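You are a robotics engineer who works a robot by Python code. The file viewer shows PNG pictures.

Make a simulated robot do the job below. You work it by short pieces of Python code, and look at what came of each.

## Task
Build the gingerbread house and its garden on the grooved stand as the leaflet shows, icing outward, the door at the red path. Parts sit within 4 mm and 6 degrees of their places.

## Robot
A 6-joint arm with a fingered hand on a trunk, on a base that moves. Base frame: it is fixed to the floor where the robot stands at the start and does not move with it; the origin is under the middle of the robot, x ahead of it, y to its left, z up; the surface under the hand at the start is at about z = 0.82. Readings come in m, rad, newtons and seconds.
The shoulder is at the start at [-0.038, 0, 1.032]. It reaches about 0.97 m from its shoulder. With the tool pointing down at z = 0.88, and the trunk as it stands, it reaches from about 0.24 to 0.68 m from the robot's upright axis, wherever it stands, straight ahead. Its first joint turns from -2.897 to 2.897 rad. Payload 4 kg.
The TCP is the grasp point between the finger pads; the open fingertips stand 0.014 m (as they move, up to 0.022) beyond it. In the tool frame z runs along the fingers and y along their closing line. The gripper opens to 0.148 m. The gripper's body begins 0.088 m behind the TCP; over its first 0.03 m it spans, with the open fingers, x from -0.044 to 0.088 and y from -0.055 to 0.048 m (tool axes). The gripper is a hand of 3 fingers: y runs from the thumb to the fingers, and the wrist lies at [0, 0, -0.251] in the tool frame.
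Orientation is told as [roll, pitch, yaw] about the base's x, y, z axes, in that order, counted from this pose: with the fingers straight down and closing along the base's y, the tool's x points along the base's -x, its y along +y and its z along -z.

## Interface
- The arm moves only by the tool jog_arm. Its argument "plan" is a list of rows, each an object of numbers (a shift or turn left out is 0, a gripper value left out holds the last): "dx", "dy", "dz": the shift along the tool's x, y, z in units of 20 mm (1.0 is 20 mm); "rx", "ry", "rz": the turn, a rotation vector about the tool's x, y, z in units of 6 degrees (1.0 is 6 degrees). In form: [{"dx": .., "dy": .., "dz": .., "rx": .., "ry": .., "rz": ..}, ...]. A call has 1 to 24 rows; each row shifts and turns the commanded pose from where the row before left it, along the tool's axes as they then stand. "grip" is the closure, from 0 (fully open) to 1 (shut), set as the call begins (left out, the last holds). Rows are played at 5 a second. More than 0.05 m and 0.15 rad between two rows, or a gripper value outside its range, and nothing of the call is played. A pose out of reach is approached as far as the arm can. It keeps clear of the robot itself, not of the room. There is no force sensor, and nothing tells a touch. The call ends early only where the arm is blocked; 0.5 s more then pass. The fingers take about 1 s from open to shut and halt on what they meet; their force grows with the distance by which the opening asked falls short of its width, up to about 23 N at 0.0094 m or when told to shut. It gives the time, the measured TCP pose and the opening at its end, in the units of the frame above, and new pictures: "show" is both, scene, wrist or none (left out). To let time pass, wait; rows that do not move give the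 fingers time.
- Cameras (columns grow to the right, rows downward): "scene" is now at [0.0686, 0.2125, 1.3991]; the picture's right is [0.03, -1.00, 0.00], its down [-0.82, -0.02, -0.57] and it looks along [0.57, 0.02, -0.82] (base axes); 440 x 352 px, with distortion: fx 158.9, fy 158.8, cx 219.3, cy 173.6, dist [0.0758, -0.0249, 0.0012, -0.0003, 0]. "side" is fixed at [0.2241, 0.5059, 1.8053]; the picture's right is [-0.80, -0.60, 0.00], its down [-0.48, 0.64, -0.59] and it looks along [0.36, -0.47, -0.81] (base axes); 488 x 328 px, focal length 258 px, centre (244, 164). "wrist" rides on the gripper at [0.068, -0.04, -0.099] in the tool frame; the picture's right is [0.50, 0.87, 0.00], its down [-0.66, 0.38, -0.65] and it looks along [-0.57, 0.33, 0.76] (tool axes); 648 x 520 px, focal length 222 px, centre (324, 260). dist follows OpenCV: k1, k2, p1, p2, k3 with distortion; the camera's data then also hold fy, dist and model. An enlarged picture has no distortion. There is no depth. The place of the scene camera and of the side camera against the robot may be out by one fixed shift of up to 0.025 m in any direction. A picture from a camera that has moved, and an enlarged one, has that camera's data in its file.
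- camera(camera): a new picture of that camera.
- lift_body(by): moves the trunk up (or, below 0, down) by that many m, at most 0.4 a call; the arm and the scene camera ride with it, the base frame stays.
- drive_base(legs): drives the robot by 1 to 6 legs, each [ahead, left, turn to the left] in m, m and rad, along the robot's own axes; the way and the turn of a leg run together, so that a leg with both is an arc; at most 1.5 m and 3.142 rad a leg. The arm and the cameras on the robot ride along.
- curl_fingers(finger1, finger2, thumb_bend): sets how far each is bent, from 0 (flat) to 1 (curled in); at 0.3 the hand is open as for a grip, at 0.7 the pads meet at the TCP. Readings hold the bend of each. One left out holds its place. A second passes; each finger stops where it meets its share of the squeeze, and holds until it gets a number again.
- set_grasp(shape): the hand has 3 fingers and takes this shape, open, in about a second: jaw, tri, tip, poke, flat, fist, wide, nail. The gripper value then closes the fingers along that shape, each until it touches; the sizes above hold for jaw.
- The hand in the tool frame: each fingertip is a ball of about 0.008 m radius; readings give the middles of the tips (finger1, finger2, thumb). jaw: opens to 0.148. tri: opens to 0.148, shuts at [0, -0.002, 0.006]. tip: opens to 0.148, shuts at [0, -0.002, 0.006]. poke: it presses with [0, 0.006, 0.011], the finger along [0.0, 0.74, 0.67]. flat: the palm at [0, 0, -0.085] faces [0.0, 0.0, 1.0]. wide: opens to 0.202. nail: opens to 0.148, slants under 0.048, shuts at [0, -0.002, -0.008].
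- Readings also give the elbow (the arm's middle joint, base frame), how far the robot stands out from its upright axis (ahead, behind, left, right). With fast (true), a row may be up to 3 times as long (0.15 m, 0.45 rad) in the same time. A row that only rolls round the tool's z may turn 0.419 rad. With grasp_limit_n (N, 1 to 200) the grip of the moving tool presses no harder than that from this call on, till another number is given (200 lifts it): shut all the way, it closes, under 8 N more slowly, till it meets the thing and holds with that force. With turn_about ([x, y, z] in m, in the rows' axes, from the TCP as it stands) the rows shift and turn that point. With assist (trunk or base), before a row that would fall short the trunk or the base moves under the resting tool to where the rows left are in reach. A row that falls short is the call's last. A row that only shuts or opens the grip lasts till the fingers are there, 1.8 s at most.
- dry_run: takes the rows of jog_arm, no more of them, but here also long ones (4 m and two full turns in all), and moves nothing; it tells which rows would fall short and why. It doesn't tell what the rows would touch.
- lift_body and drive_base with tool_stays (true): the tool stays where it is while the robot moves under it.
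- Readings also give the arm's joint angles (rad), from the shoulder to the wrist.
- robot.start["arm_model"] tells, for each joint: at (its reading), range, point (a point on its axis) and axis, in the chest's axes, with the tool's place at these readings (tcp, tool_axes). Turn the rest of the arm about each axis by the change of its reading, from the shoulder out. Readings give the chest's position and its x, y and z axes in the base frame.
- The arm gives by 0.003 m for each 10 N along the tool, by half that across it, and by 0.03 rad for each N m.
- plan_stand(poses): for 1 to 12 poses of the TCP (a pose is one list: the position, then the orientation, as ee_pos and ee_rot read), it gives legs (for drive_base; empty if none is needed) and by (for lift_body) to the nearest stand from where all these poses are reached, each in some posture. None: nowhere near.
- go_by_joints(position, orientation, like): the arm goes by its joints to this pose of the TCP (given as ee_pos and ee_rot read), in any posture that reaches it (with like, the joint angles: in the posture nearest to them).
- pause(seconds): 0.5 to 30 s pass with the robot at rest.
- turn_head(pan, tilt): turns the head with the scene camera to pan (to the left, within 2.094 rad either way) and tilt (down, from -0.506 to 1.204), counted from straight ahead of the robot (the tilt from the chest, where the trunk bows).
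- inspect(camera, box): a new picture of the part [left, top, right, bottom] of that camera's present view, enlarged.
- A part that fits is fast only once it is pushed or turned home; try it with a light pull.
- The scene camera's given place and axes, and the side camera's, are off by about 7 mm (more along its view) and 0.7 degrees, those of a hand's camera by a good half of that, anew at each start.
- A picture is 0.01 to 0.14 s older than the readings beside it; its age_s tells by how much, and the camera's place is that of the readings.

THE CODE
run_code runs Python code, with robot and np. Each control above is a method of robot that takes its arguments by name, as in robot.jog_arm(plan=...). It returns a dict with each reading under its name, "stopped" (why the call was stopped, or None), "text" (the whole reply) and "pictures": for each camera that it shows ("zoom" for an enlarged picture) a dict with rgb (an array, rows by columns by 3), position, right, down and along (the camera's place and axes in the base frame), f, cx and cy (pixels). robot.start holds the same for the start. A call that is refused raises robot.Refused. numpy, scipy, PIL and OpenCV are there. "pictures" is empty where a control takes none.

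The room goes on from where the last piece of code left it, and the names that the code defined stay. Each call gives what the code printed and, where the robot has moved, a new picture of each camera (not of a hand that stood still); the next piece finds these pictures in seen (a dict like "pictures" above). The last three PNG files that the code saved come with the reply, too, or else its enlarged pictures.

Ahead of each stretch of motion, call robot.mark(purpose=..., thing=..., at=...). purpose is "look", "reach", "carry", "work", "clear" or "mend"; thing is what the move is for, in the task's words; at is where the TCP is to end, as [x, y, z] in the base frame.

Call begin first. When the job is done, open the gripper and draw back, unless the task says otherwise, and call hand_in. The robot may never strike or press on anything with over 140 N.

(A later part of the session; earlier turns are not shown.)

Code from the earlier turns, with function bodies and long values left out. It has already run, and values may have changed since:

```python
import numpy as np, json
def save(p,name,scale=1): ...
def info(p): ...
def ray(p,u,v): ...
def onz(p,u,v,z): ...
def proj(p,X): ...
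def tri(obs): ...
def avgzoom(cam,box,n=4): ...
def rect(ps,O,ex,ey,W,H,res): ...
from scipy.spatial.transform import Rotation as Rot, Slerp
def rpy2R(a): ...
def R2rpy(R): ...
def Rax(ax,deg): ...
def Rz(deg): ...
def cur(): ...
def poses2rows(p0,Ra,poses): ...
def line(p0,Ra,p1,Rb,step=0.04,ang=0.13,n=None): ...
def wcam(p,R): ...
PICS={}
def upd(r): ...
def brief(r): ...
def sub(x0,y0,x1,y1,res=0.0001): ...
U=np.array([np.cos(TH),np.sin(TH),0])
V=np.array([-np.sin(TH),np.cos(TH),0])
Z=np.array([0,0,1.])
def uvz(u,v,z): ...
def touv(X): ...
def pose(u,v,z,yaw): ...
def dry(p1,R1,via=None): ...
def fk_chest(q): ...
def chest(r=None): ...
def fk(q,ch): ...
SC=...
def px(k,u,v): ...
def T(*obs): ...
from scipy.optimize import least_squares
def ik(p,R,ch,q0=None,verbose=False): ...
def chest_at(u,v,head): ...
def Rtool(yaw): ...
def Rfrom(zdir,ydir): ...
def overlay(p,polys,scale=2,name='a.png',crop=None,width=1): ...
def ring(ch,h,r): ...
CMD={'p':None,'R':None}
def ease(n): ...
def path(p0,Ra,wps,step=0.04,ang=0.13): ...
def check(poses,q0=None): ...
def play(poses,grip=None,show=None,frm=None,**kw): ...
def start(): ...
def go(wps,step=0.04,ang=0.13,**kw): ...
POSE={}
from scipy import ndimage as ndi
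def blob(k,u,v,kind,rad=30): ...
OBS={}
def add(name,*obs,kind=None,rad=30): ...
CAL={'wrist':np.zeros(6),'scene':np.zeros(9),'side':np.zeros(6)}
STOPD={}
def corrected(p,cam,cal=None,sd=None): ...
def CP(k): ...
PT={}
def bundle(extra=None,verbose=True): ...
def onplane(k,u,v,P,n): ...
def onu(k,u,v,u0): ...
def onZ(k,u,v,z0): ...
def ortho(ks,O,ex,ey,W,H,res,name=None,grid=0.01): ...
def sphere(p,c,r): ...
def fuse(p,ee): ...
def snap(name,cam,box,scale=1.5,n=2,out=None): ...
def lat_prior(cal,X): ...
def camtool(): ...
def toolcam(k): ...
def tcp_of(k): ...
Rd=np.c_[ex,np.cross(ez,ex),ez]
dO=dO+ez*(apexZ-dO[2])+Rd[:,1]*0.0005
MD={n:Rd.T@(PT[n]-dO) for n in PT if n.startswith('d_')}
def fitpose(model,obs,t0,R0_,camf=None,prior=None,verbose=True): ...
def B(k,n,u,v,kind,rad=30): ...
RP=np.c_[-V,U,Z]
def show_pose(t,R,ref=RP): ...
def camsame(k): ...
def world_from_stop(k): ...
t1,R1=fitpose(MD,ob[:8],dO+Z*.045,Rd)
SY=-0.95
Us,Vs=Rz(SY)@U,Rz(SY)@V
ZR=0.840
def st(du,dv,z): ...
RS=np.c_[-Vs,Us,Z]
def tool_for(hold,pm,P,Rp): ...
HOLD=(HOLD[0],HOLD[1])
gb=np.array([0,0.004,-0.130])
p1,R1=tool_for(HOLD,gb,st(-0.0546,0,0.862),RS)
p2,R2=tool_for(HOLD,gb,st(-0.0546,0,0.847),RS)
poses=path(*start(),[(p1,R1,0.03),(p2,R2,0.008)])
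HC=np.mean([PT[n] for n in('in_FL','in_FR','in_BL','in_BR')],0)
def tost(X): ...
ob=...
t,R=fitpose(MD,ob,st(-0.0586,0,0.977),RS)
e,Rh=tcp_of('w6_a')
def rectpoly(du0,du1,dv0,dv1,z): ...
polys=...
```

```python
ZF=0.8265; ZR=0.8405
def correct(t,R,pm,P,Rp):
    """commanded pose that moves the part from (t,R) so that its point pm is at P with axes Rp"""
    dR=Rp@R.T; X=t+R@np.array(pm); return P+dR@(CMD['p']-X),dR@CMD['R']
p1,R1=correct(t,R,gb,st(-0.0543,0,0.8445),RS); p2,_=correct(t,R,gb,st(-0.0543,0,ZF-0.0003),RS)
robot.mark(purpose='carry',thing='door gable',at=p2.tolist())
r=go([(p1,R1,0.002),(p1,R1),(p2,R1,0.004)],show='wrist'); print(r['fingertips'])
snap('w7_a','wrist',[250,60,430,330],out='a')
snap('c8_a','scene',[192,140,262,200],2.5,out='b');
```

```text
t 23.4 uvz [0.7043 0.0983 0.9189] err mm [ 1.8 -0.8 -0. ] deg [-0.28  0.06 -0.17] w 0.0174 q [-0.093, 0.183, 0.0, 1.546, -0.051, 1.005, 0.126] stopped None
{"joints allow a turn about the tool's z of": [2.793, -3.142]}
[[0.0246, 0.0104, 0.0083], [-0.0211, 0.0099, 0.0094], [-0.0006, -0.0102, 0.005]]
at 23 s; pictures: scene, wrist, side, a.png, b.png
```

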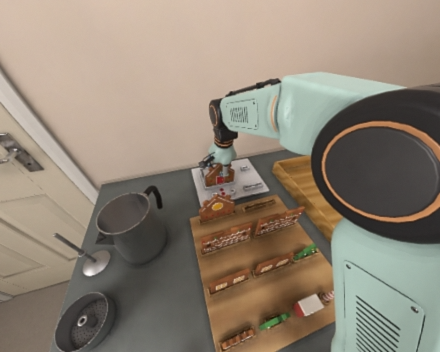

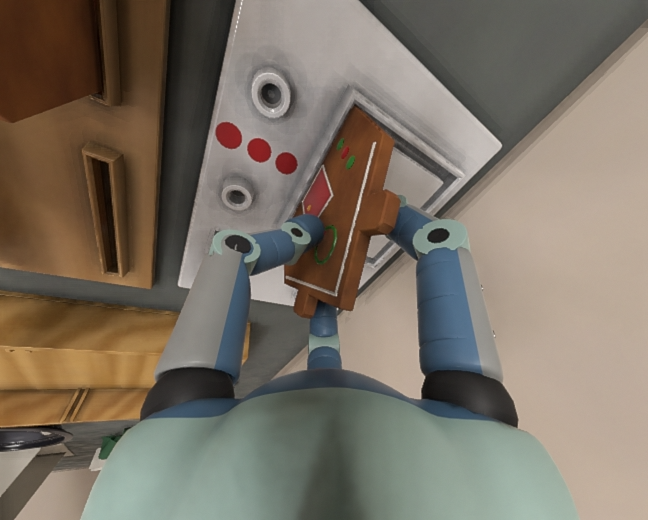

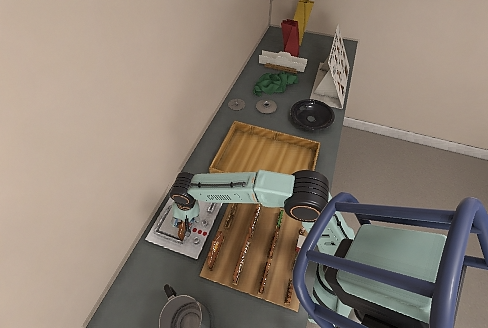

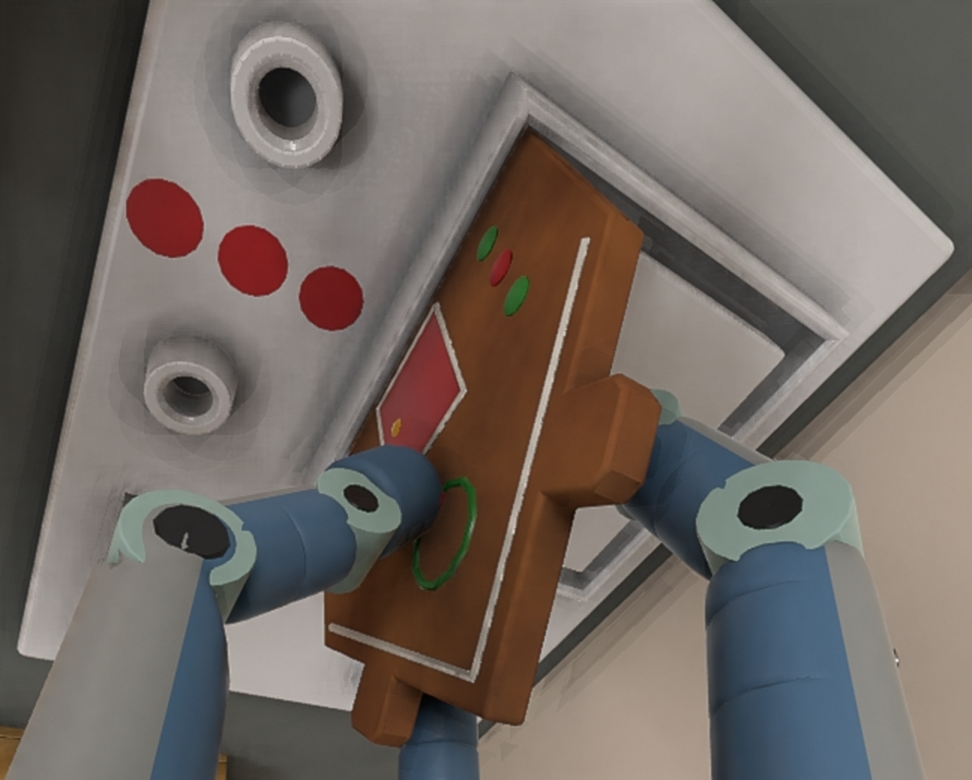

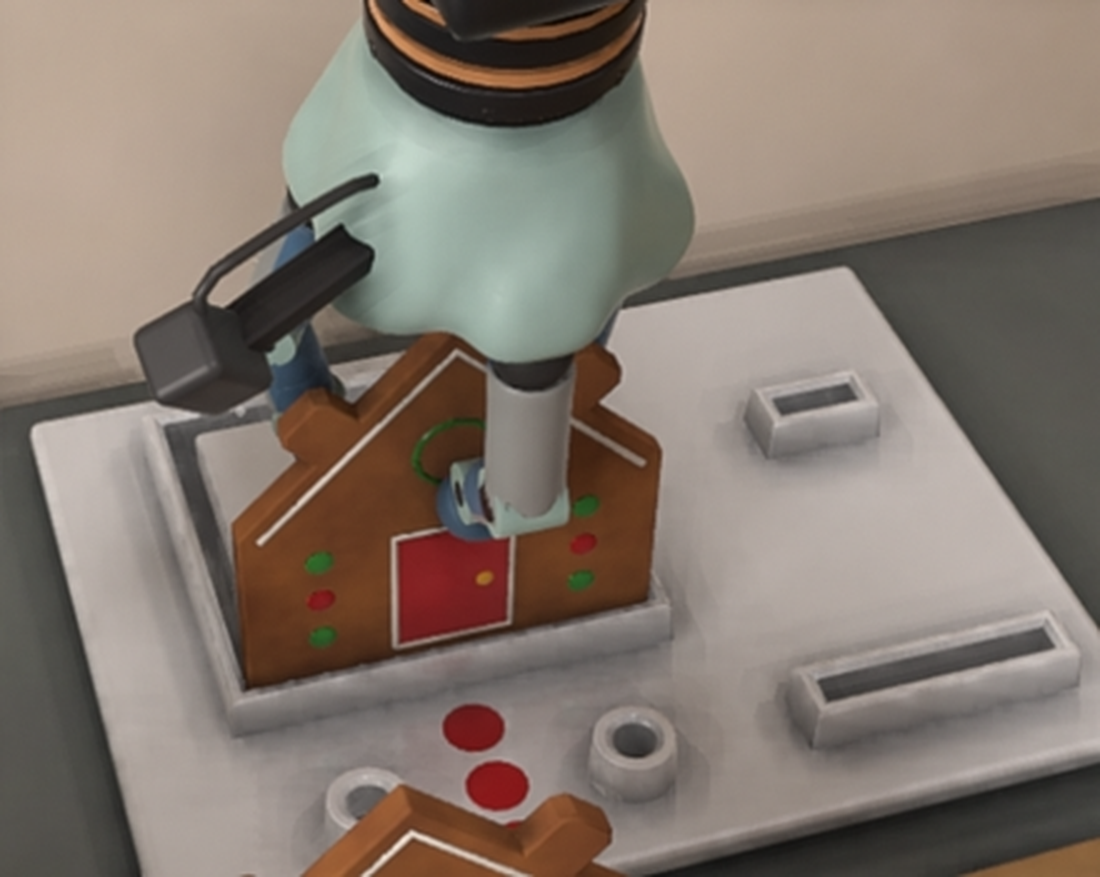

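```python
def pred(k,X): return tuple((proj(CP(k),X)[0]+.5)*SC[k]-.5)
def localize(k,obs,verbose=True):
    """refine the stop's camera pose from known static points; obs: (pic,name or xyz,u,v)"""
    key=(POSE[k]['cam'],POSE[k]['stop']); sd=np.r_[[.0007]*3,[.0015]*3] if key[0]=='wrist' else np.r_[[.0015]*3,[.0015]*3]
    def f(x):
        res=[proj(corrected(PICS[o[0]],key[0],CAL,x),PT[o[1]] if isinstance(o[1],str) else o[1])[0]-px(o[0],o[2],o[3]) for o in obs]
        return np.r_[np.ravel(res)/0.8,x/sd]
    o=least_squares(f,np.zeros(6),x_scale=1e-3,loss='soft_l1',f_scale=2); STOPD[key]=o.x
    if verbose: print(k,'shift',(o.x*1000).round(1),'res',np.linalg.norm(o.fun[:-6].reshape(-1,2),axis=1).round(1)*.8)
def AB(k,n,X,kind,rad=30,tol=14):
    """find a coloured mark near its predicted place"""
    u,v=pred(k,X); im=PICS[k]['rgb'].astype(float)+1; x,y=px(k,u,v); r=int(tol/SC[k])+1
    if not(r<=x<im.shape[1]-r-1 and r<=y<im.shape[0]-r-1): return None
    w=im[int(y)-r:int(y)+r+1,int(x)-r:int(x)+r+1]; f={'red':np.log(w[...,0]/w[...,1]),'green':np.log(w[...,1]/w[...,0]),'yellow':np.log(w[...,1]**2/w[...,2])}[kind]
    f=ndi.gaussian_filter(f,1.5); m=f>f.max()-0.08; yy,xx=np.nonzero(m); j=np.argmin((yy-r)**2+(xx-r)**2)
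    u0,v0=(xx[j]+int(x)-r+.5)*SC[k]-.5,(yy[j]+int(y)-r+.5)*SC[k]-.5
    return (k,n,*blob2(k,u0,v0,kind,rad))
def blob2(k,u,v,kind,rad):
    for it in range(2):
        p=PICS[k]; x,y=px(k,u,v); im=p['rgb'].astype(float); r=int(rad/SC[k])+1
        x0,y0=max(int(x)-r,0),max(int(y)-r,0); w=im[y0:int(y)+r+1,x0:int(x)+r+1]+1
        Rr,G,Bb=w[...,0],w[...,1],w[...,2]
        f={'red':np.log(Rr/G),'green':np.log(G/Rr),'yellow':np.log(G/Bb)+np.log(G),'white':np.log(Bb)}[kind]
        f=ndi.gaussian_filter(f,0.5); c=f[int(round(y))-y0,int(round(x))-x0]; bg=np.median(np.r_[f[0],f[-1],f[:,0],f[:,-1]])
        lab,n=ndi.label(f>(c+bg)/2); m=ndi.binary_fill_holes(lab==lab[int(round(y))-y0,int(round(x))-x0])
        yy,xx=np.nonzero(m); u,v=(xx.mean()+x0+.5)*SC[k]-.5,(yy.mean()+y0+.5)*SC[k]-.5
    return u,v
def B(k,n,u,v,kind,rad=30):
    a,b=blob2(k,u,v,kind,rad)
    if np.hypot(a-u,b-v)>6: print('blob far',k,n,round(a),round(b)); a,b=u,v
    return (k,n,a,b)
localize('w7_a',[B('w7_a','red1',331,298,'red',55),B('w7_a','red2',253,260,'red',55),B('w7_a','red3',164,218,'red',60),('w7_a','sockR',188,395),('w7_a','sockL',286,95),('w7_a','in_BL',784,353)])
localize('c8_a',[B('c8_a','red1',474,728,'red',50),B('c8_a','red2',497,785,'red',50),('c8_a','sockR',634,738),('c8_a','treeslot',815,397),('c8_a','fslot',936,662),('c8_a','in_BL',196,437)])
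ob=[('w7_a','d_icing_apex',472,677),B('w7_a','d_redL',501,268,'red'),B('w7_a','d_gLU',517,296,'green'),B('w7_a','d_gLL',487,243,'green'),('w7_a','d_TL',464,389),('w7_a','d_BL',437,306),
 ('c8_a','d_icing_apex',456,352),B('c8_a','d_redL',320,600,'red'),B('c8_a','d_gLU',318,562,'green'),B('c8_a','d_gLL',322,637,'green'),B('c8_a','d_gRL',581,580,'green'),B('c8_a','d_gRU',585,505,'green'),B('c8_a','d_redR',583,543,'red'),('c8_a','d_BL',395,647),('c8_a','d_BR',511,623)]
t,R=fitpose(MD,ob,st(-0.0586,0,0.957),RS); show_pose(t,R,RS)
print('bottom',tost([t+R@np.array([x,0.004,-0.130]) for x in(-.06,0,.06)]))
e,Rh=tcp_of('w7_a'); print(touv(e),'in tool',Rh.T@(t-e),(Rh.T@R).round(3))
```

```text
w7_a shift [-0.5 -1.   0.7 -0.4  0.2 -0.5] res [0.56 0.8  0.88 1.44 2.56 0.56]
c8_a shift [ 0.5 -0.1 -1.   0.4  0.1 -0.3] res [0.32 0.24 0.32 0.24 1.28 0.48]
res [0.5, 0.5, 0.2, 0.8, 0.3, 1.0, 0.6, 0.7, 0.7, 0.6, 0.2, 0.5, 0.5, 0.9, 1.3]
sd [0.67 0.41 0.54 0.28 0.29 0.5 ]
uvz [0.6999 0.0996 0.9576] rot about u,v,z [ 0.2  -1.22 -0.22]
bottom [[-0.0528  0.0596  0.8279]
 [-0.053  -0.0004  0.8277]
 [-0.0533 -0.0604  0.8275]]
[0.7028 0.097  0.9189] in tool [ 0.0024  0.0042 -0.0386] [[-1.    -0.002 -0.007]
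 [-0.003  0.987  0.162]
 [ 0.007  0.163 -0.987]]
at 23 s; pictures: none, as the robot has not moved
```

```python
for i,(a,b,c) in enumerate([((224,736),(222,741),(164,629)),((283,706),(289,723),(217,616)),((340,678),(355,705),(269,604)),((395,650),(420,688),(321,591)),((449,624),(484,670),(373,578))]):
    add('win_r%d'%i,('c1_a',*a),('c2_a',*b),('z5',*c),kind='red')
del OBS['win_icing_apex']['z4']; del OBS['in_FR']['w5_a']
for k in ['win_r0','win_r4','win_icing_apex','win_yellow']: print(k,touv(tri([(CP(p),*px(p,*uv)) for p,uv in OBS[k].items()])[0]))
print([onu('c2_a',*OBS[k]['c2_a'],0.5605) for k in ['win_r0','win_r2','win_r4','win_icing_apex']],onu('c2_a',*OBS['d_redL']['c2_a'],0.5605),touv(PT['d_redL']))
PHI=9.8
def Rpinch(n_thumb2fing,up=Z,phi=PHI):
    """tool axes for a plate whose normal (thumb to fingers) is n and whose top is up"""
    n=np.array(n_thumb2fing,float); up=np.array(up,float); a=np.radians(phi)
    return Rfrom(-up*np.cos(a)+n*np.sin(a),n)
Rw=Rpinch(-U); pw=uvz(0.5645,0.1538,0.9135)
print(ik(pw,Rw,chest()),ik(pw+Z*0.07,Rw,chest()))
```

```text
win_r0 [0.5593 0.1953 0.8554]
win_r4 [0.5602 0.1151 0.8547]
win_icing_apex [0.5595 0.1548 0.9472]
win_yellow [0.5584 0.1556 0.9001]
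[array([0.5605, 0.1952, 0.8535]), array([0.5605, 0.1548, 0.8538]), array([0.5605, 0.115 , 0.854 ]), array([0.5605, 0.1546, 0.9461])] [0.5605 0.0271 0.8657] [0.5603 0.0269 0.8658]
(array([-0.2364,  0.0844,  0.    ,  1.7158, -0.0138,  1.289 , -2.9063]), np.float64(1.990121572720394e-12)) (array([-0.2456,  0.0391,  0.    ,  1.5725, -0.0138,  1.4778, -2.8998]), np.float64(2.5394897035104378e-08))
at 23 s; pictures: none, as the robot has not moved
```

```python
p,R=start()
robot.mark(purpose='work',thing='door gable (press home)',at=(p-Z*0.002).tolist())
r=go([(p-Z*0.002,R)])
p,R=start()
robot.mark(purpose='clear',thing='door gable',at=(p+Z*0.07).tolist())
r=play([(p,R)],grip=0.5); print(r['fingertips'],r['shape'])
BIAS=uvz(-0.0007,0.0013,0.001)
def smooth(p0,Ra,pts,Rb,turn=None,n=None,t0=0.0,t1=1.0,step=0.04,ang=0.145):
    """Bezier-like path through control points; the turn (about z, degrees, plus the rest) runs from t0 to t1"""
    P=np.array([p0]+list(pts)); 
    def bez(t):
        Q=P.copy()
        while len(Q)>1: Q=Q[:-1]*(1-t)+Q[1:]*t
        return Q[0]
    turn=turn or 0; w=Rot.from_matrix(Rz(-turn)@Rb@Ra.T).as_rotvec()
    def ori(t):
        s=np.clip((t-t0)/(t1-t0),0,1); return Rz(turn*s)@Rot.from_rotvec(w*s).as_matrix()@Ra
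    ts=np.linspace(0,1,401); ps=np.array([bez(t) for t in ts]); Rs=[ori(t) for t in ts]
    c=np.r_[0,np.cumsum([max(np.linalg.norm(ps[i+1]-ps[i])/step,Rot.from_matrix(Rs[i+1]@Rs[i].T).magnitude()/ang) for i in range(400)])]
    n=n or int(np.ceil(c[-1])); tt=np.interp(np.linspace(0,c[-1],n+1)[1:],c,ts)
    return [(bez(t),ori(t)) for t in tt]
ph=uvz(0.5657,0.155,1.0)+BIAS
poses=line(p,R,p+Z*0.07,R,n=2)+smooth(p+Z*0.07,R,[p+Z*0.095,ph+Z*0.01,ph],Rw,turn=180,ang=0.148)
print(len(poses),check(poses))
```

```text
t 23.9 uvz [0.7037 0.0989 0.9178] err mm [ 1.1 -0.2  0.9] deg [-0.29  0.   -0.17] w 0.0174 q [-0.093, 0.183, 0.0, 1.548, -0.051, 1.002, 0.126] stopped None
{"joints allow a turn about the tool's z of": [2.793, -3.142]}
t 25.2 uvz [0.7033 0.0982 0.9165] err mm [ 0.7 -0.9 -0.4] deg [-0.28  0.06 -0.28] w 0.0741 q [-0.093, 0.185, 0.0, 1.552, -0.051, 0.998, 0.126] stopped None
{"joints allow a turn about the tool's z of": [2.793, -3.142]}
[[0.0403, 0.0235, 0.0055], [-0.0397, 0.0231, 0.0065], [-0.0005, -0.0448, 0.0063]] jaw
24 {'err': np.float64(0.0), 'qmin': array([-0.25,  0.03,  0.  ,  1.39, -0.04,  1.09, -2.89]), 'qmax': array([-0.04,  0.16,  0.  ,  1.53,  0.17,  1.53,  0.12]), 'qend': array([-0.25,  0.04,  0.  ,  1.53, -0.01,  1.53, -2.89])}
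at 25 s; pictures: scene, wrist, side
```

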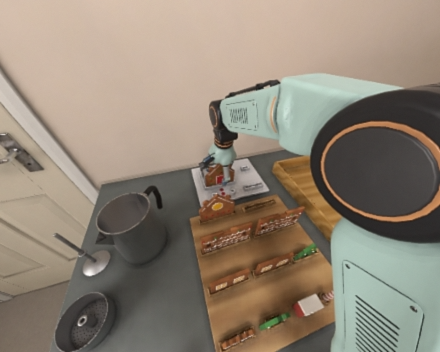

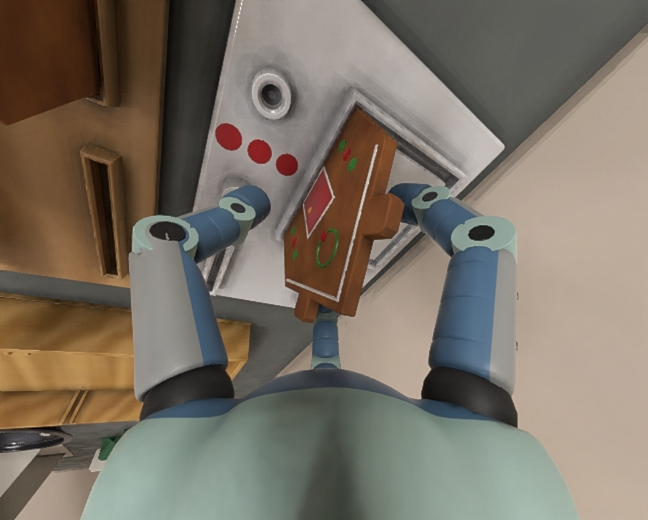

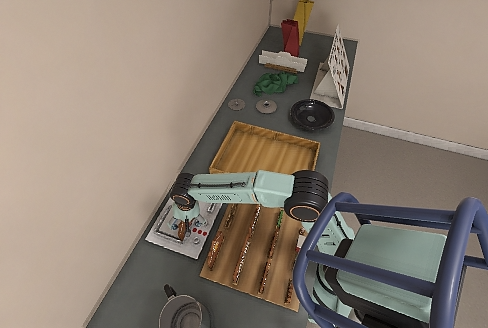

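```python
robot.mark(purpose='reach',thing='window gable',at=(uvz(0.5657,0.155,0.9135)).tolist())
r=play(poses,show='wrist')
```

```text
t 30.4 uvz [0.5659 0.1557 1.001 ] err mm [ 0.9 -0.6  0. ] deg [-0.34 -0.12  0.  ] w 0.0735 q [-0.253, 0.035, 0.0, 1.527, -0.019, 1.527, -2.89] stopped None
{"joints allow a turn about the tool's z of": [5.76, 0.0]}
at 30 s; pictures: scene, wrist, side
```

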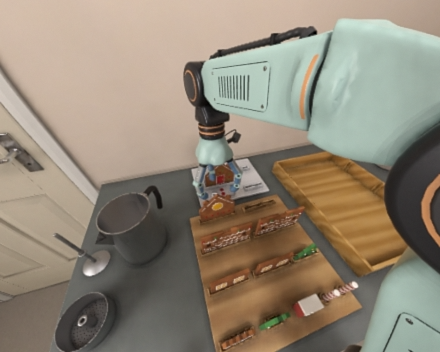

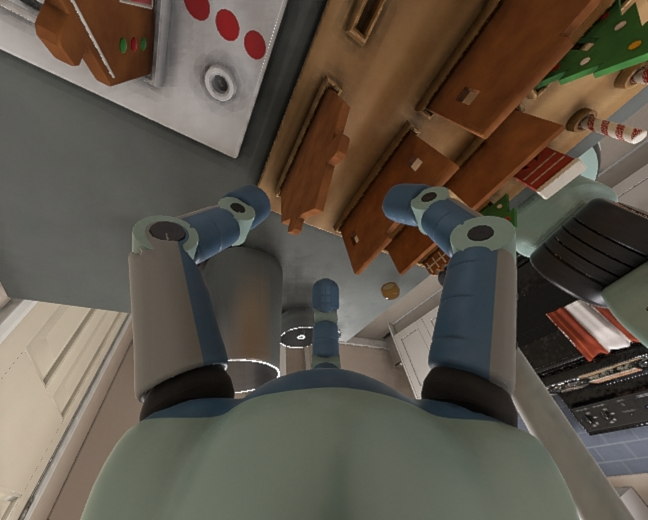

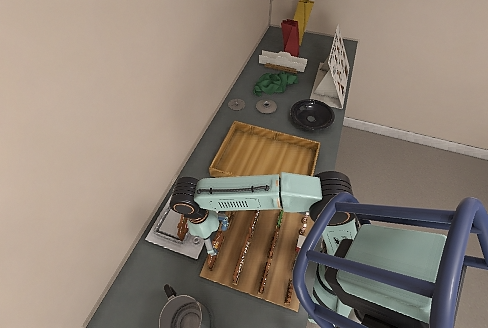

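```python
snap('w8_a','wrist',[100,0,290,130],out='a')
snap('w8_b','wrist',[265,60,485,280],out='b')
snap('w8_c','wrist',[480,0,648,220],out='c');
```

```text
at 30 s; pictures: a.png, b.png, c.png
```

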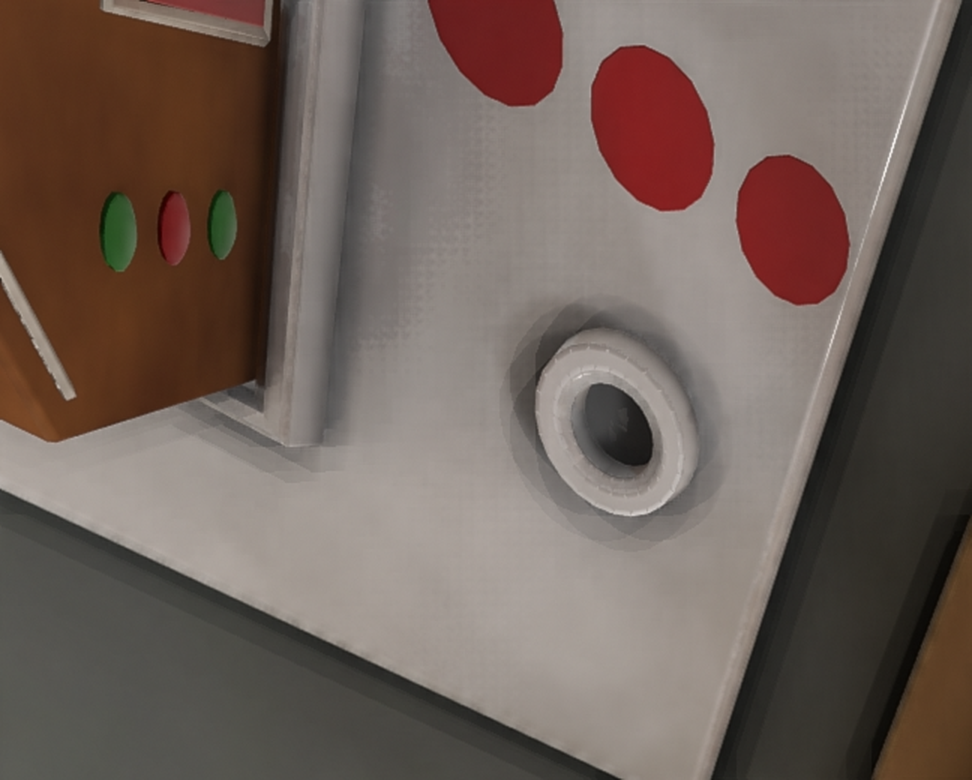

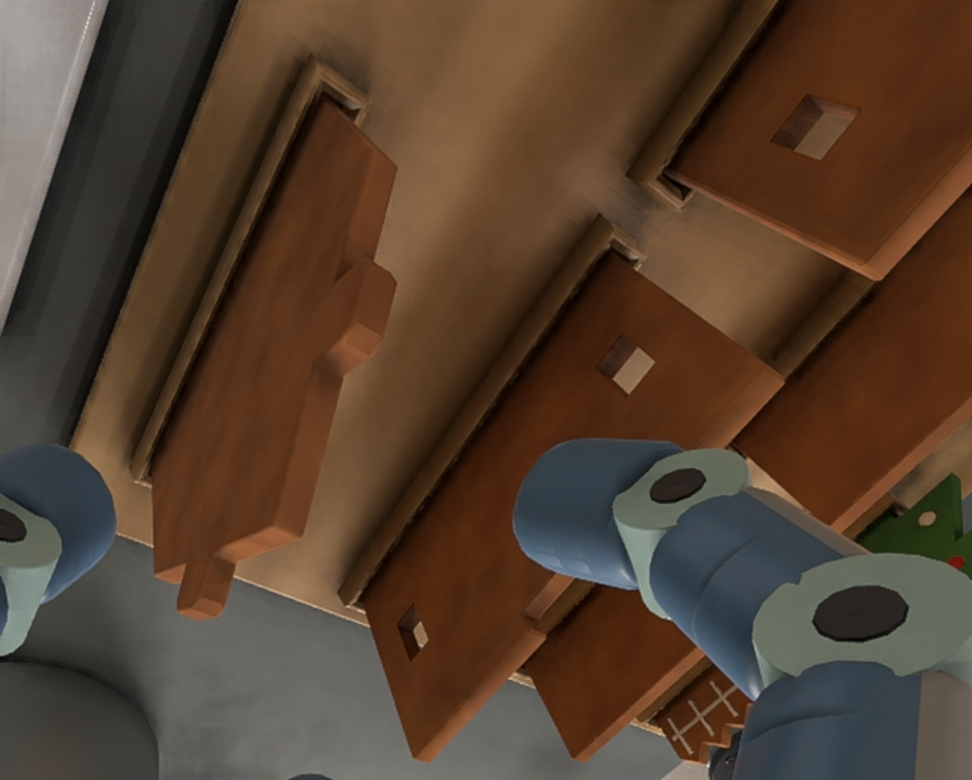

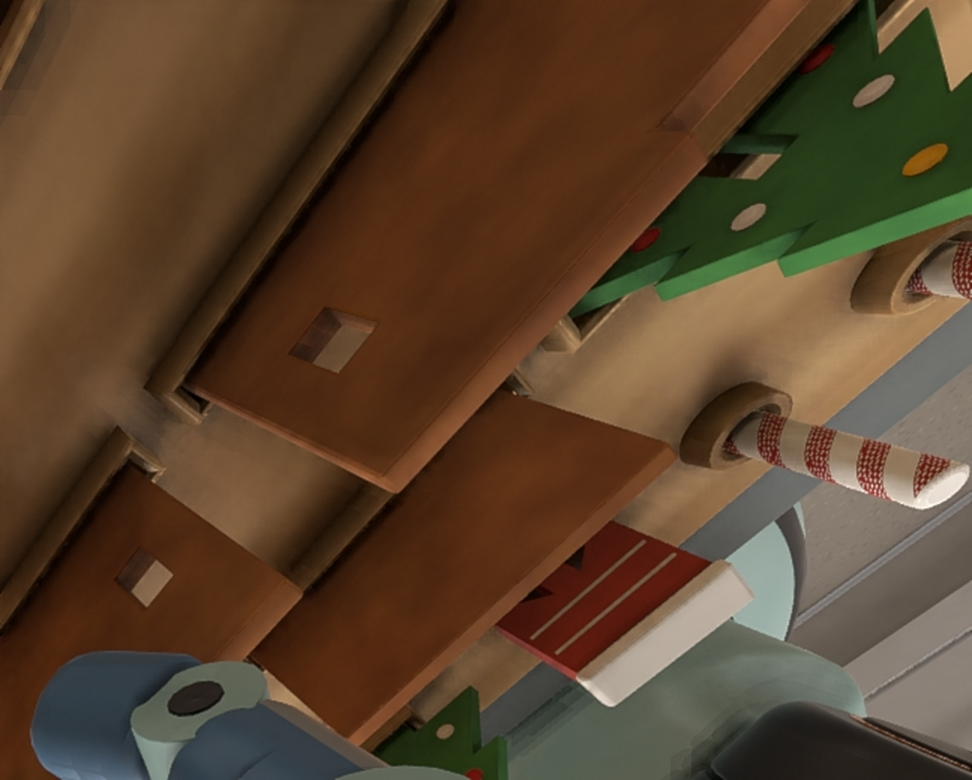

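```python
add('red2',('w8_a',652,128),kind='red',rad=110); add('red3',('w8_a',793,230),kind='red',rad=100); add('sockL',('w8_a',612,429))
add('caneL_top',('w8_c',943,486)); add('chim_top_FR',('w8_c',753,598)); add('chim_top_BL',('w8_c',608,705)); add('chim_top_BR',('w8_c',733,570))
add('wallL_top_FL',('w8_b',580,762))
sg=bundle(lat_prior,True)
HC=np.mean([PT[n] for n in('in_FL','in_FR','in_BL','in_BR')],0); print(touv(HC),touv(PT['red2']),touv(PT['win_r2']),touv(PT['win_icing_apex']))
s2=np.sqrt(.5)
def slope(s,h,sg=1): return (sg*(s+h)*s2,(-s+h)*s2)
half=[(0,0),slope(.0363,0),slope(.0363,.0115),slope(.0388,.014),slope(.0508,.014),slope(.0533,.0115),slope(.0533,0),(.0597,-.0597),(.0597,-.130)]
GOUT=half+[(-x,z) for x,z in half[::-1]]
def gable_polys(t,R,cols=('cyan','yellow')): return [([t+R@np.array([x,y,z]) for x,z in GOUT],c) for y,c in zip((0,.008),cols)]
tw=PT['win_icing_apex']+Z*0.007+U*0.0005
overlay(CP('w8_b'),gable_polys(tw,RP),3,'a.png',crop=(200,50,1000,1300))
ortho(['w8_b','w8_c'],uvz(0.4695,-0.016+0.09,0.93),-V,-Z,0.18,0.12,0.000125,'b');
```

```text
w0_b rms 0.69 []
c1_a rms 0.4 []
s_a rms 0.86 []
z5 rms 0.49 []
w1_a rms 0.79 [('fslot', 2.3)]
c2_a rms 0.28 []
w2_a rms 0.84 []
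c4_a rms 0.38 []
w0_a rms 0.97 []
c1_b rms 0.51 []
s_b rms 1.12 []
w8_c rms 10.29 [('caneL_top', 2.5), ('chim_top_BL', 20.3), ('chim_top_BR', 2.3)]
w0_c rms 0.59 []
c1_c rms 0.65 []
s_c rms 0.71 []
w8_b rms 3.97 [('wallL_top_FL', 4.0)]
z4 rms 0.82 []
c3_a rms 0.03 []
c6_a rms 0.52 []
c7_a rms 0.6 []
w1_b rms 0.84 []
w2_b rms 0.72 []
w6_a rms 1.16 []
w5_a rms 0.42 []
w8_a rms 0.82 []
wrist [-1.3 -0.5 -0.8  1.4 -1.7  0.4] +- [0.4 1.8 1.8 1.8 1.5 1.6]
scene [ -0.2   1.2  -4.9 -14.1  -0.9   2.2   2.5   2.1  12.5] side [-5.7 -3.8 -2.5 -1.9  8.4 -0.5]
[0.7596 0.0996 0.8397] [0.6583 0.1015 0.826 ] [0.5587 0.1554 0.8556] [0.5592 0.155  0.9469]
at 30 s; pictures: a.png, b.png
```

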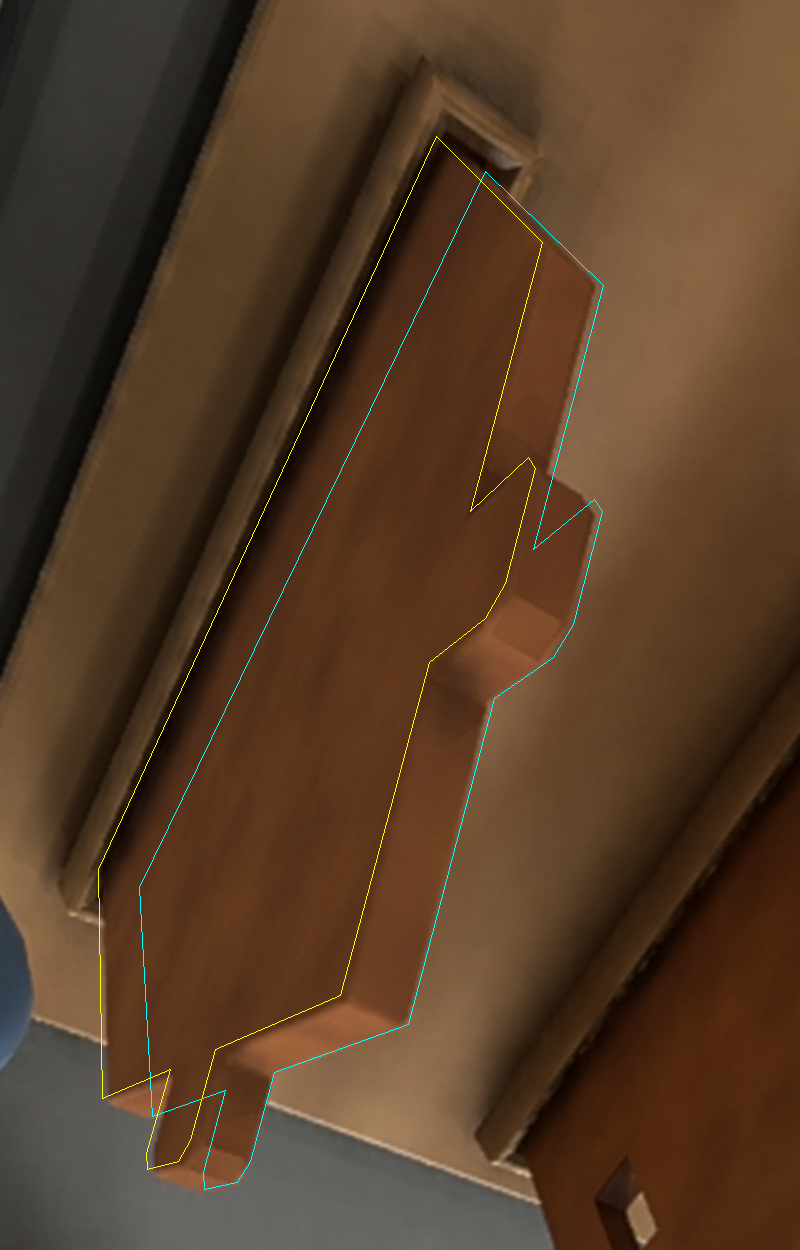

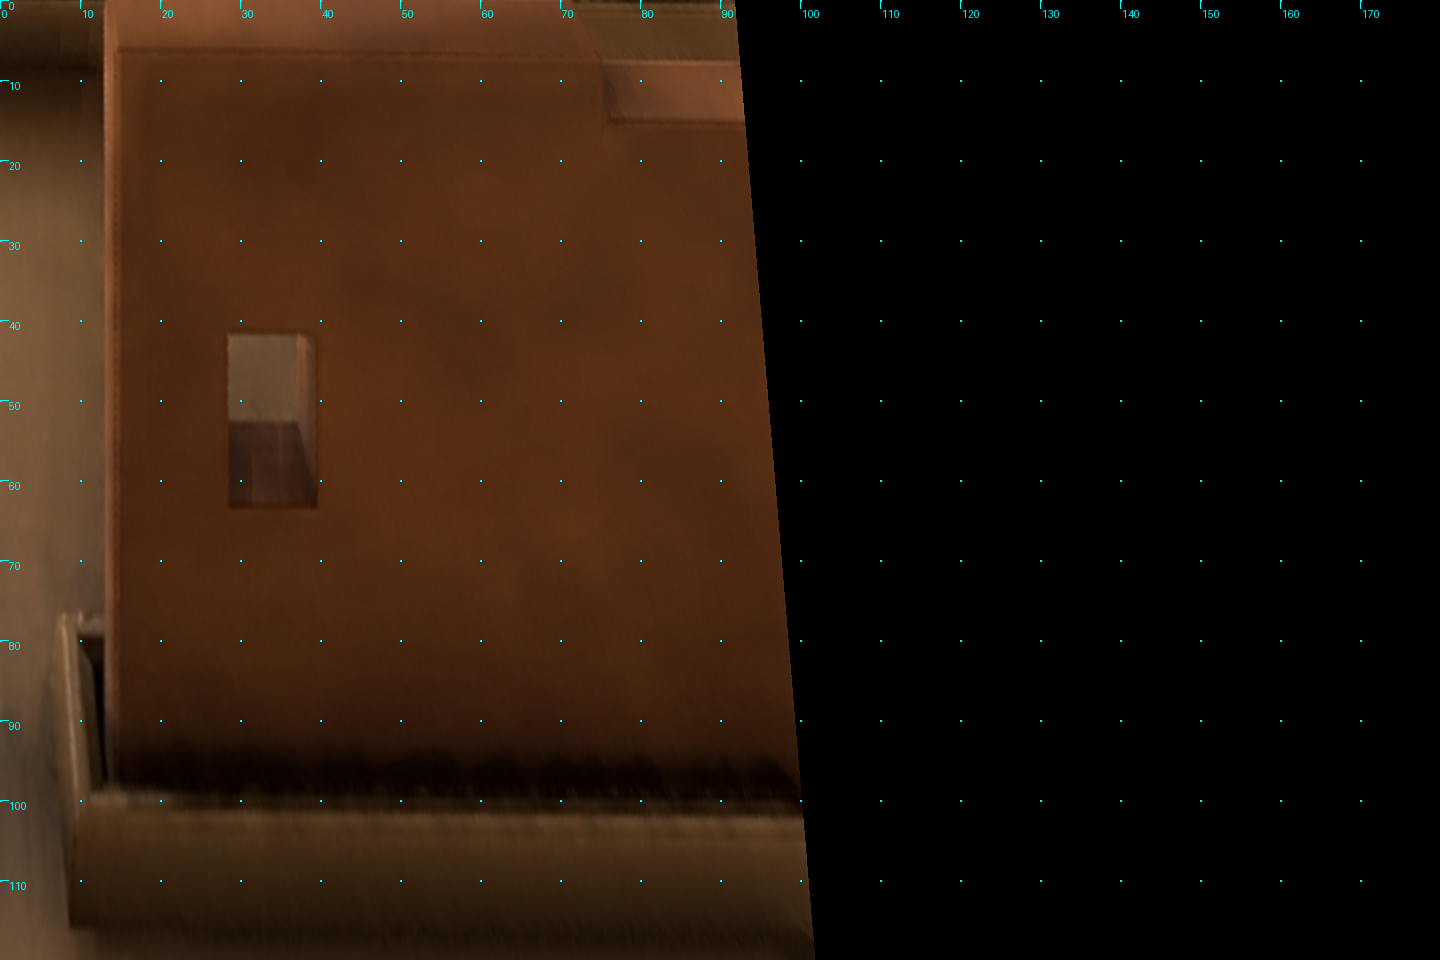

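```python
del OBS['chim_top_BL']['w8_c']; del OBS['wallL_top_FL']['w8_b']
sg=bundle(lat_prior,False); HC=np.mean([PT[n] for n in('in_FL','in_FR','in_BL','in_BR')],0)
e,Rh=tcp_of('w8_b'); print(touv(e),touv(CMD['p']),touv(PT['win_icing_apex']))
pg=CMD['p']+(uvz(0.565,0.155,0.9145)-e)
robot.mark(purpose='reach',thing='window gable',at=pg.tolist())
r=go([(pg+Z*0.02,Rw,0.035),(pg,Rw,0.02)])
r=upd(robot.curl_fingers(finger1=0.645,finger2=0.645,thumb_bend=0.75)); print(r['fingertips'],r['bend'],r['gripper_width'])
snap('w9_a','wrist',[240,60,420,330],out='a')
snap('c9_a','scene',[185,160,255,230],2.5,out='b');
```

```text
wrist [-1.5 -0.3 -1.1  0.8 -1.2  1.1] +- [0.4 1.8 1.8 1.9 1.6 1.7]
scene [ -0.1   1.3  -5.  -13.2  -1.3   2.6   2.3   1.8  12.4] side [-3.4 -4.6 -2.3 -2.6  6.3  0.4]
[0.5655 0.1554 1.0004] [0.565  0.1563 1.001 ] [0.5591 0.155  0.9473]
t 31.7 uvz [0.5653 0.1557 0.9165] err mm [ 0.8 -0.2  1.4] deg [-0.23  0.06 -0.17] w 0.0735 q [-0.239, 0.086, 0.0, 1.707, -0.019, 1.297, -2.897] stopped None
{"joints allow a turn about the tool's z of": [5.76, 0.0]}
[[0.0194, 0.0111, 0.007], [-0.0191, 0.0114, 0.0061], [0.0001, -0.0125, 0.0062]] [0.62, 0.62, 0.67] 0.0157
at 33 s; pictures: scene, wrist, side, a.png, b.png
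```

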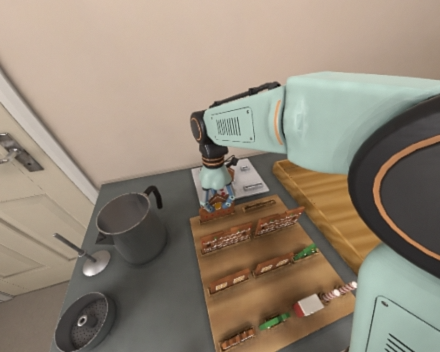

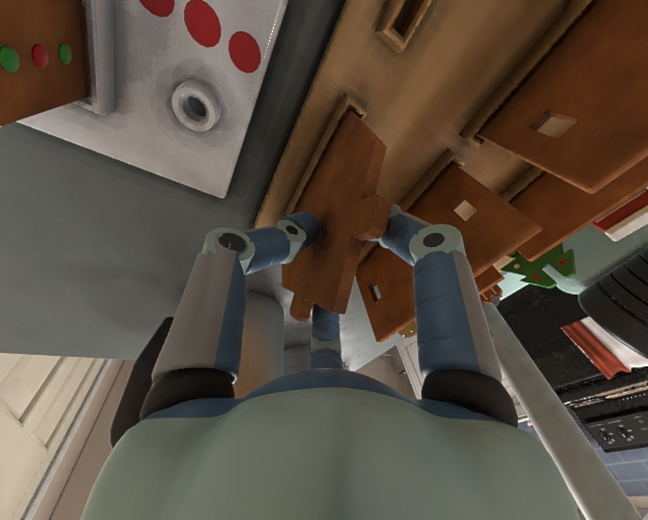

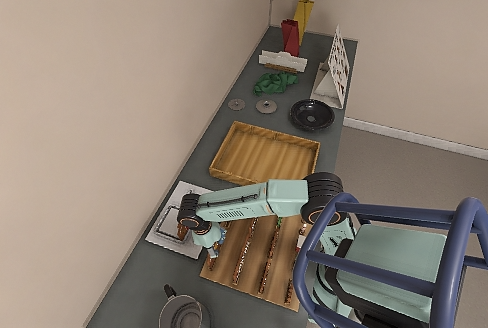

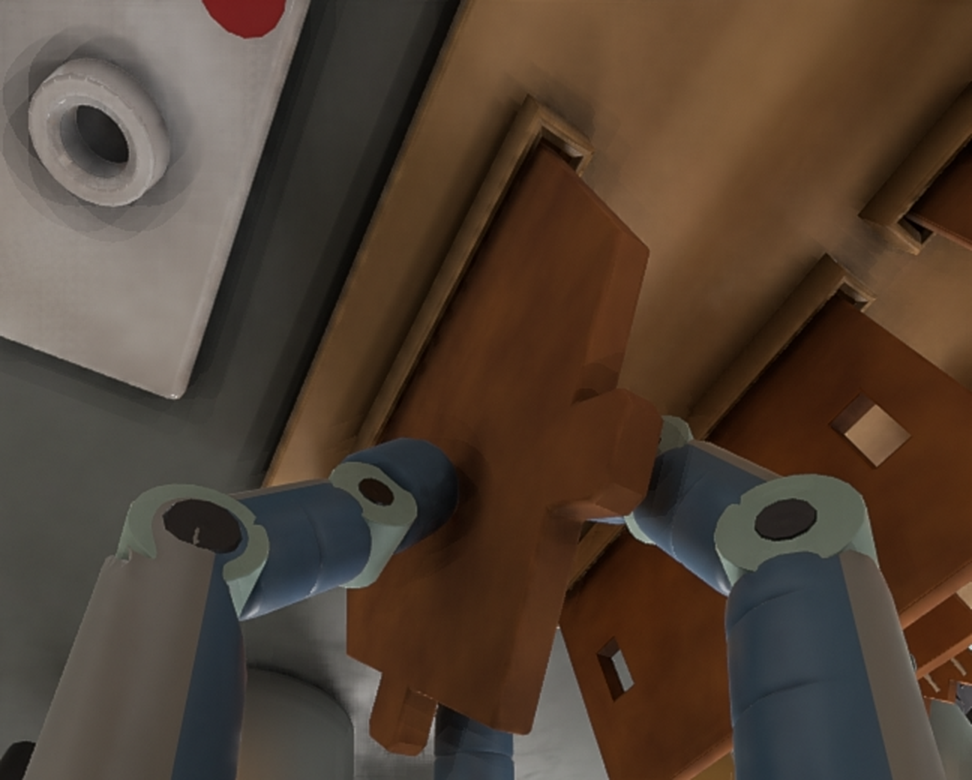

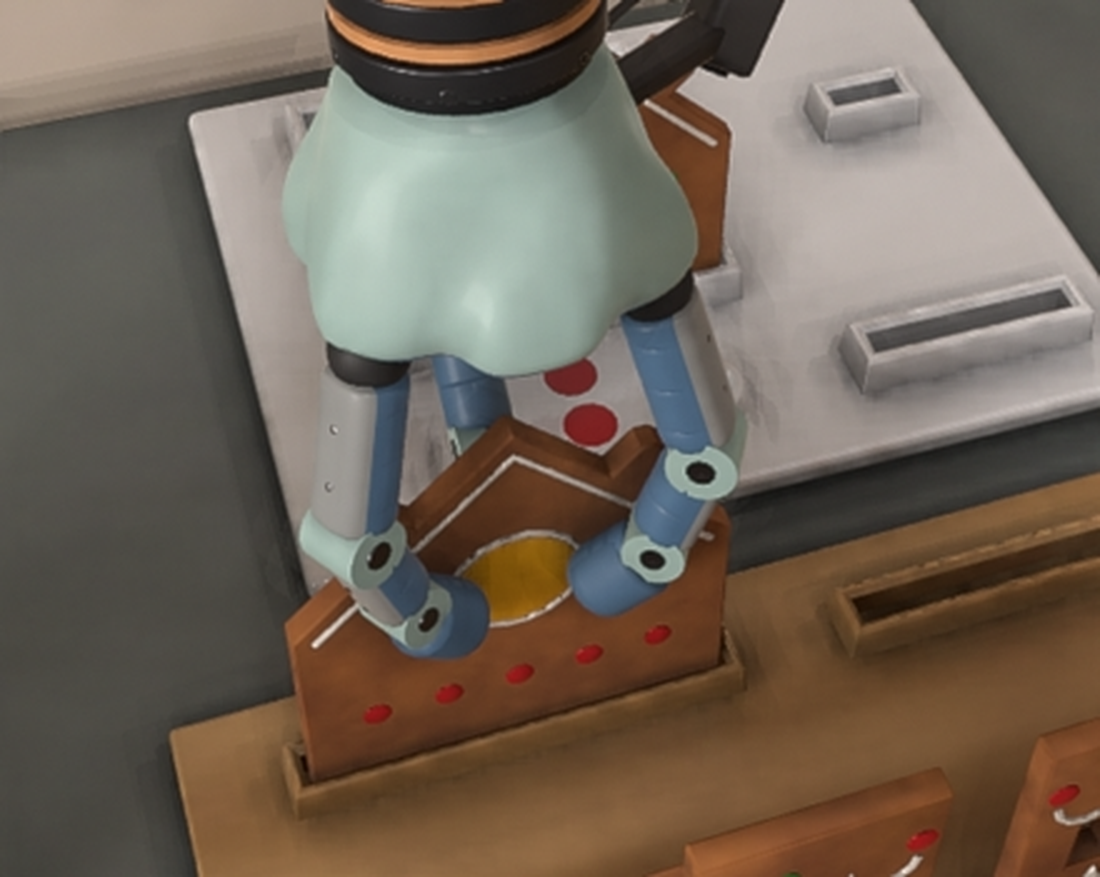

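```python
r=robot.camera(camera='wrist'); print({k:v for k,v in r.items() if k not in('pictures',)})
```

```text
{'stopped': None, 'text': 'taken', 'taken': ''}
at 33 s; pictures: none, as the robot has not moved
```

```python
r=upd(robot.curl_fingers(thumb_bend=0.78)); print(r['fingertips'],r['bend'],r['gripper_width'],r['t'])
snap('w9_b','wrist',[240,60,420,330],out='a');
```

```text
[[0.0168, 0.0121, 0.0063], [-0.0169, 0.0119, 0.0074], [0.0, -0.0057, 0.0046]] [0.63, 0.63, 0.69] 0.0101 34.0
at 34 s; pictures: scene, wrist, side, a.png
```

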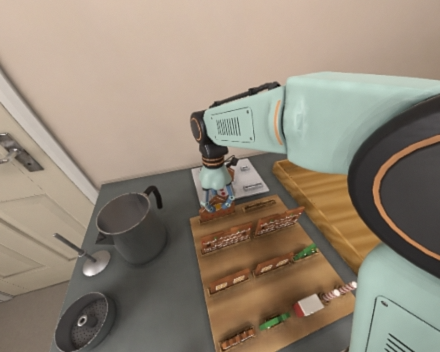

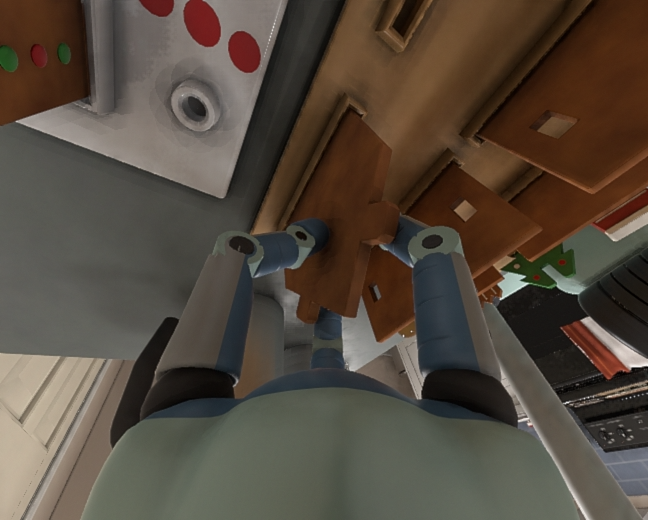

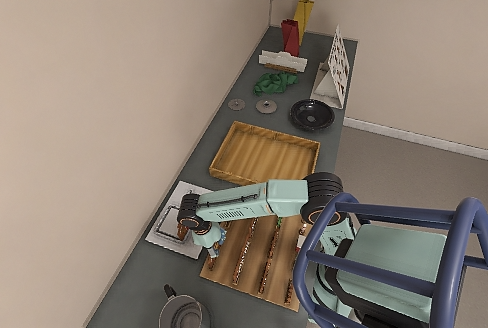

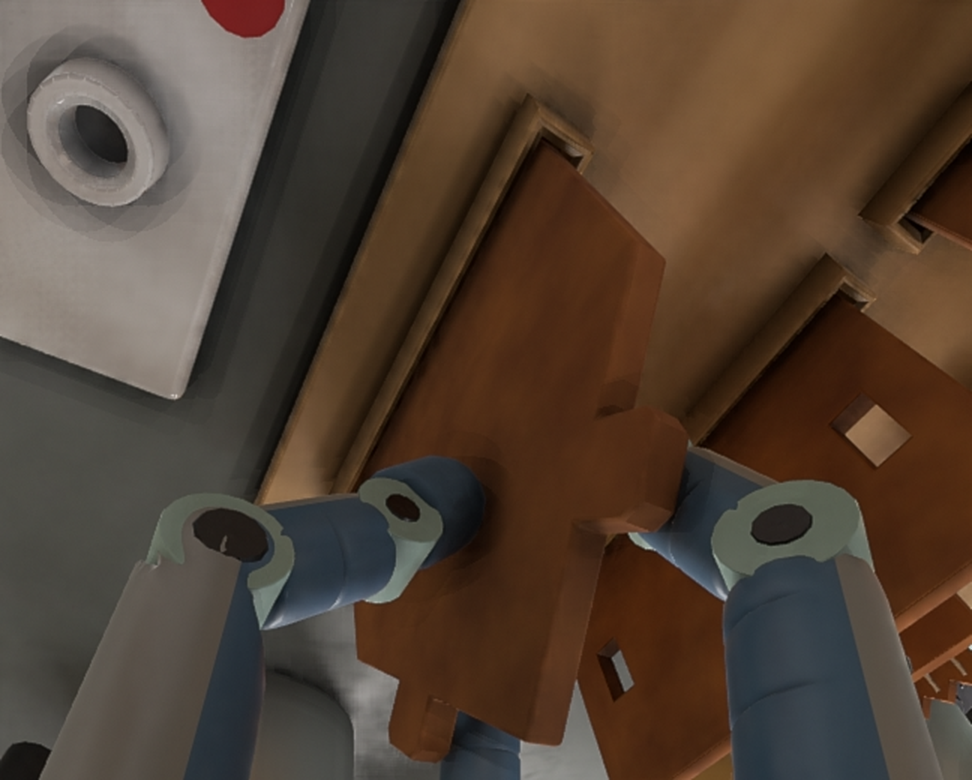

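```python
robot.mark(purpose='carry',thing='window gable',at=st(0.054,0,0.918).tolist())
p,R=start()
r=go([(p+Z*0.006+U*0.002,R,0.008),(p+Z*0.02+U*0.003,R,0.008),(p+Z*0.06+U*0.003,R,0.025)]); print(r['fingertips'],r['bend'])
snap('w10_a','wrist',[240,60,420,330],out='a')
snap('c10_a','scene',[180,150,260,225],2.5,out='b');
```

```text
t 35.4 uvz [0.5688 0.1546 0.9734] err mm [ 1.3 -1.3 -1.7] deg [-0.29 -0.06 -0.28] w 0.01 q [-0.246, 0.052, 0.0, 1.58, -0.019, 1.456, -2.894] stopped None
{"joints allow a turn about the tool's z of": [5.76, 0.0]}
[[0.0168, 0.0121, 0.0063], [-0.0169, 0.0119, 0.0074], [0.0, -0.0057, 0.0046]] [0.63, 0.63, 0.69]
at 35 s; pictures: scene, wrist, side, a.png, b.png
```

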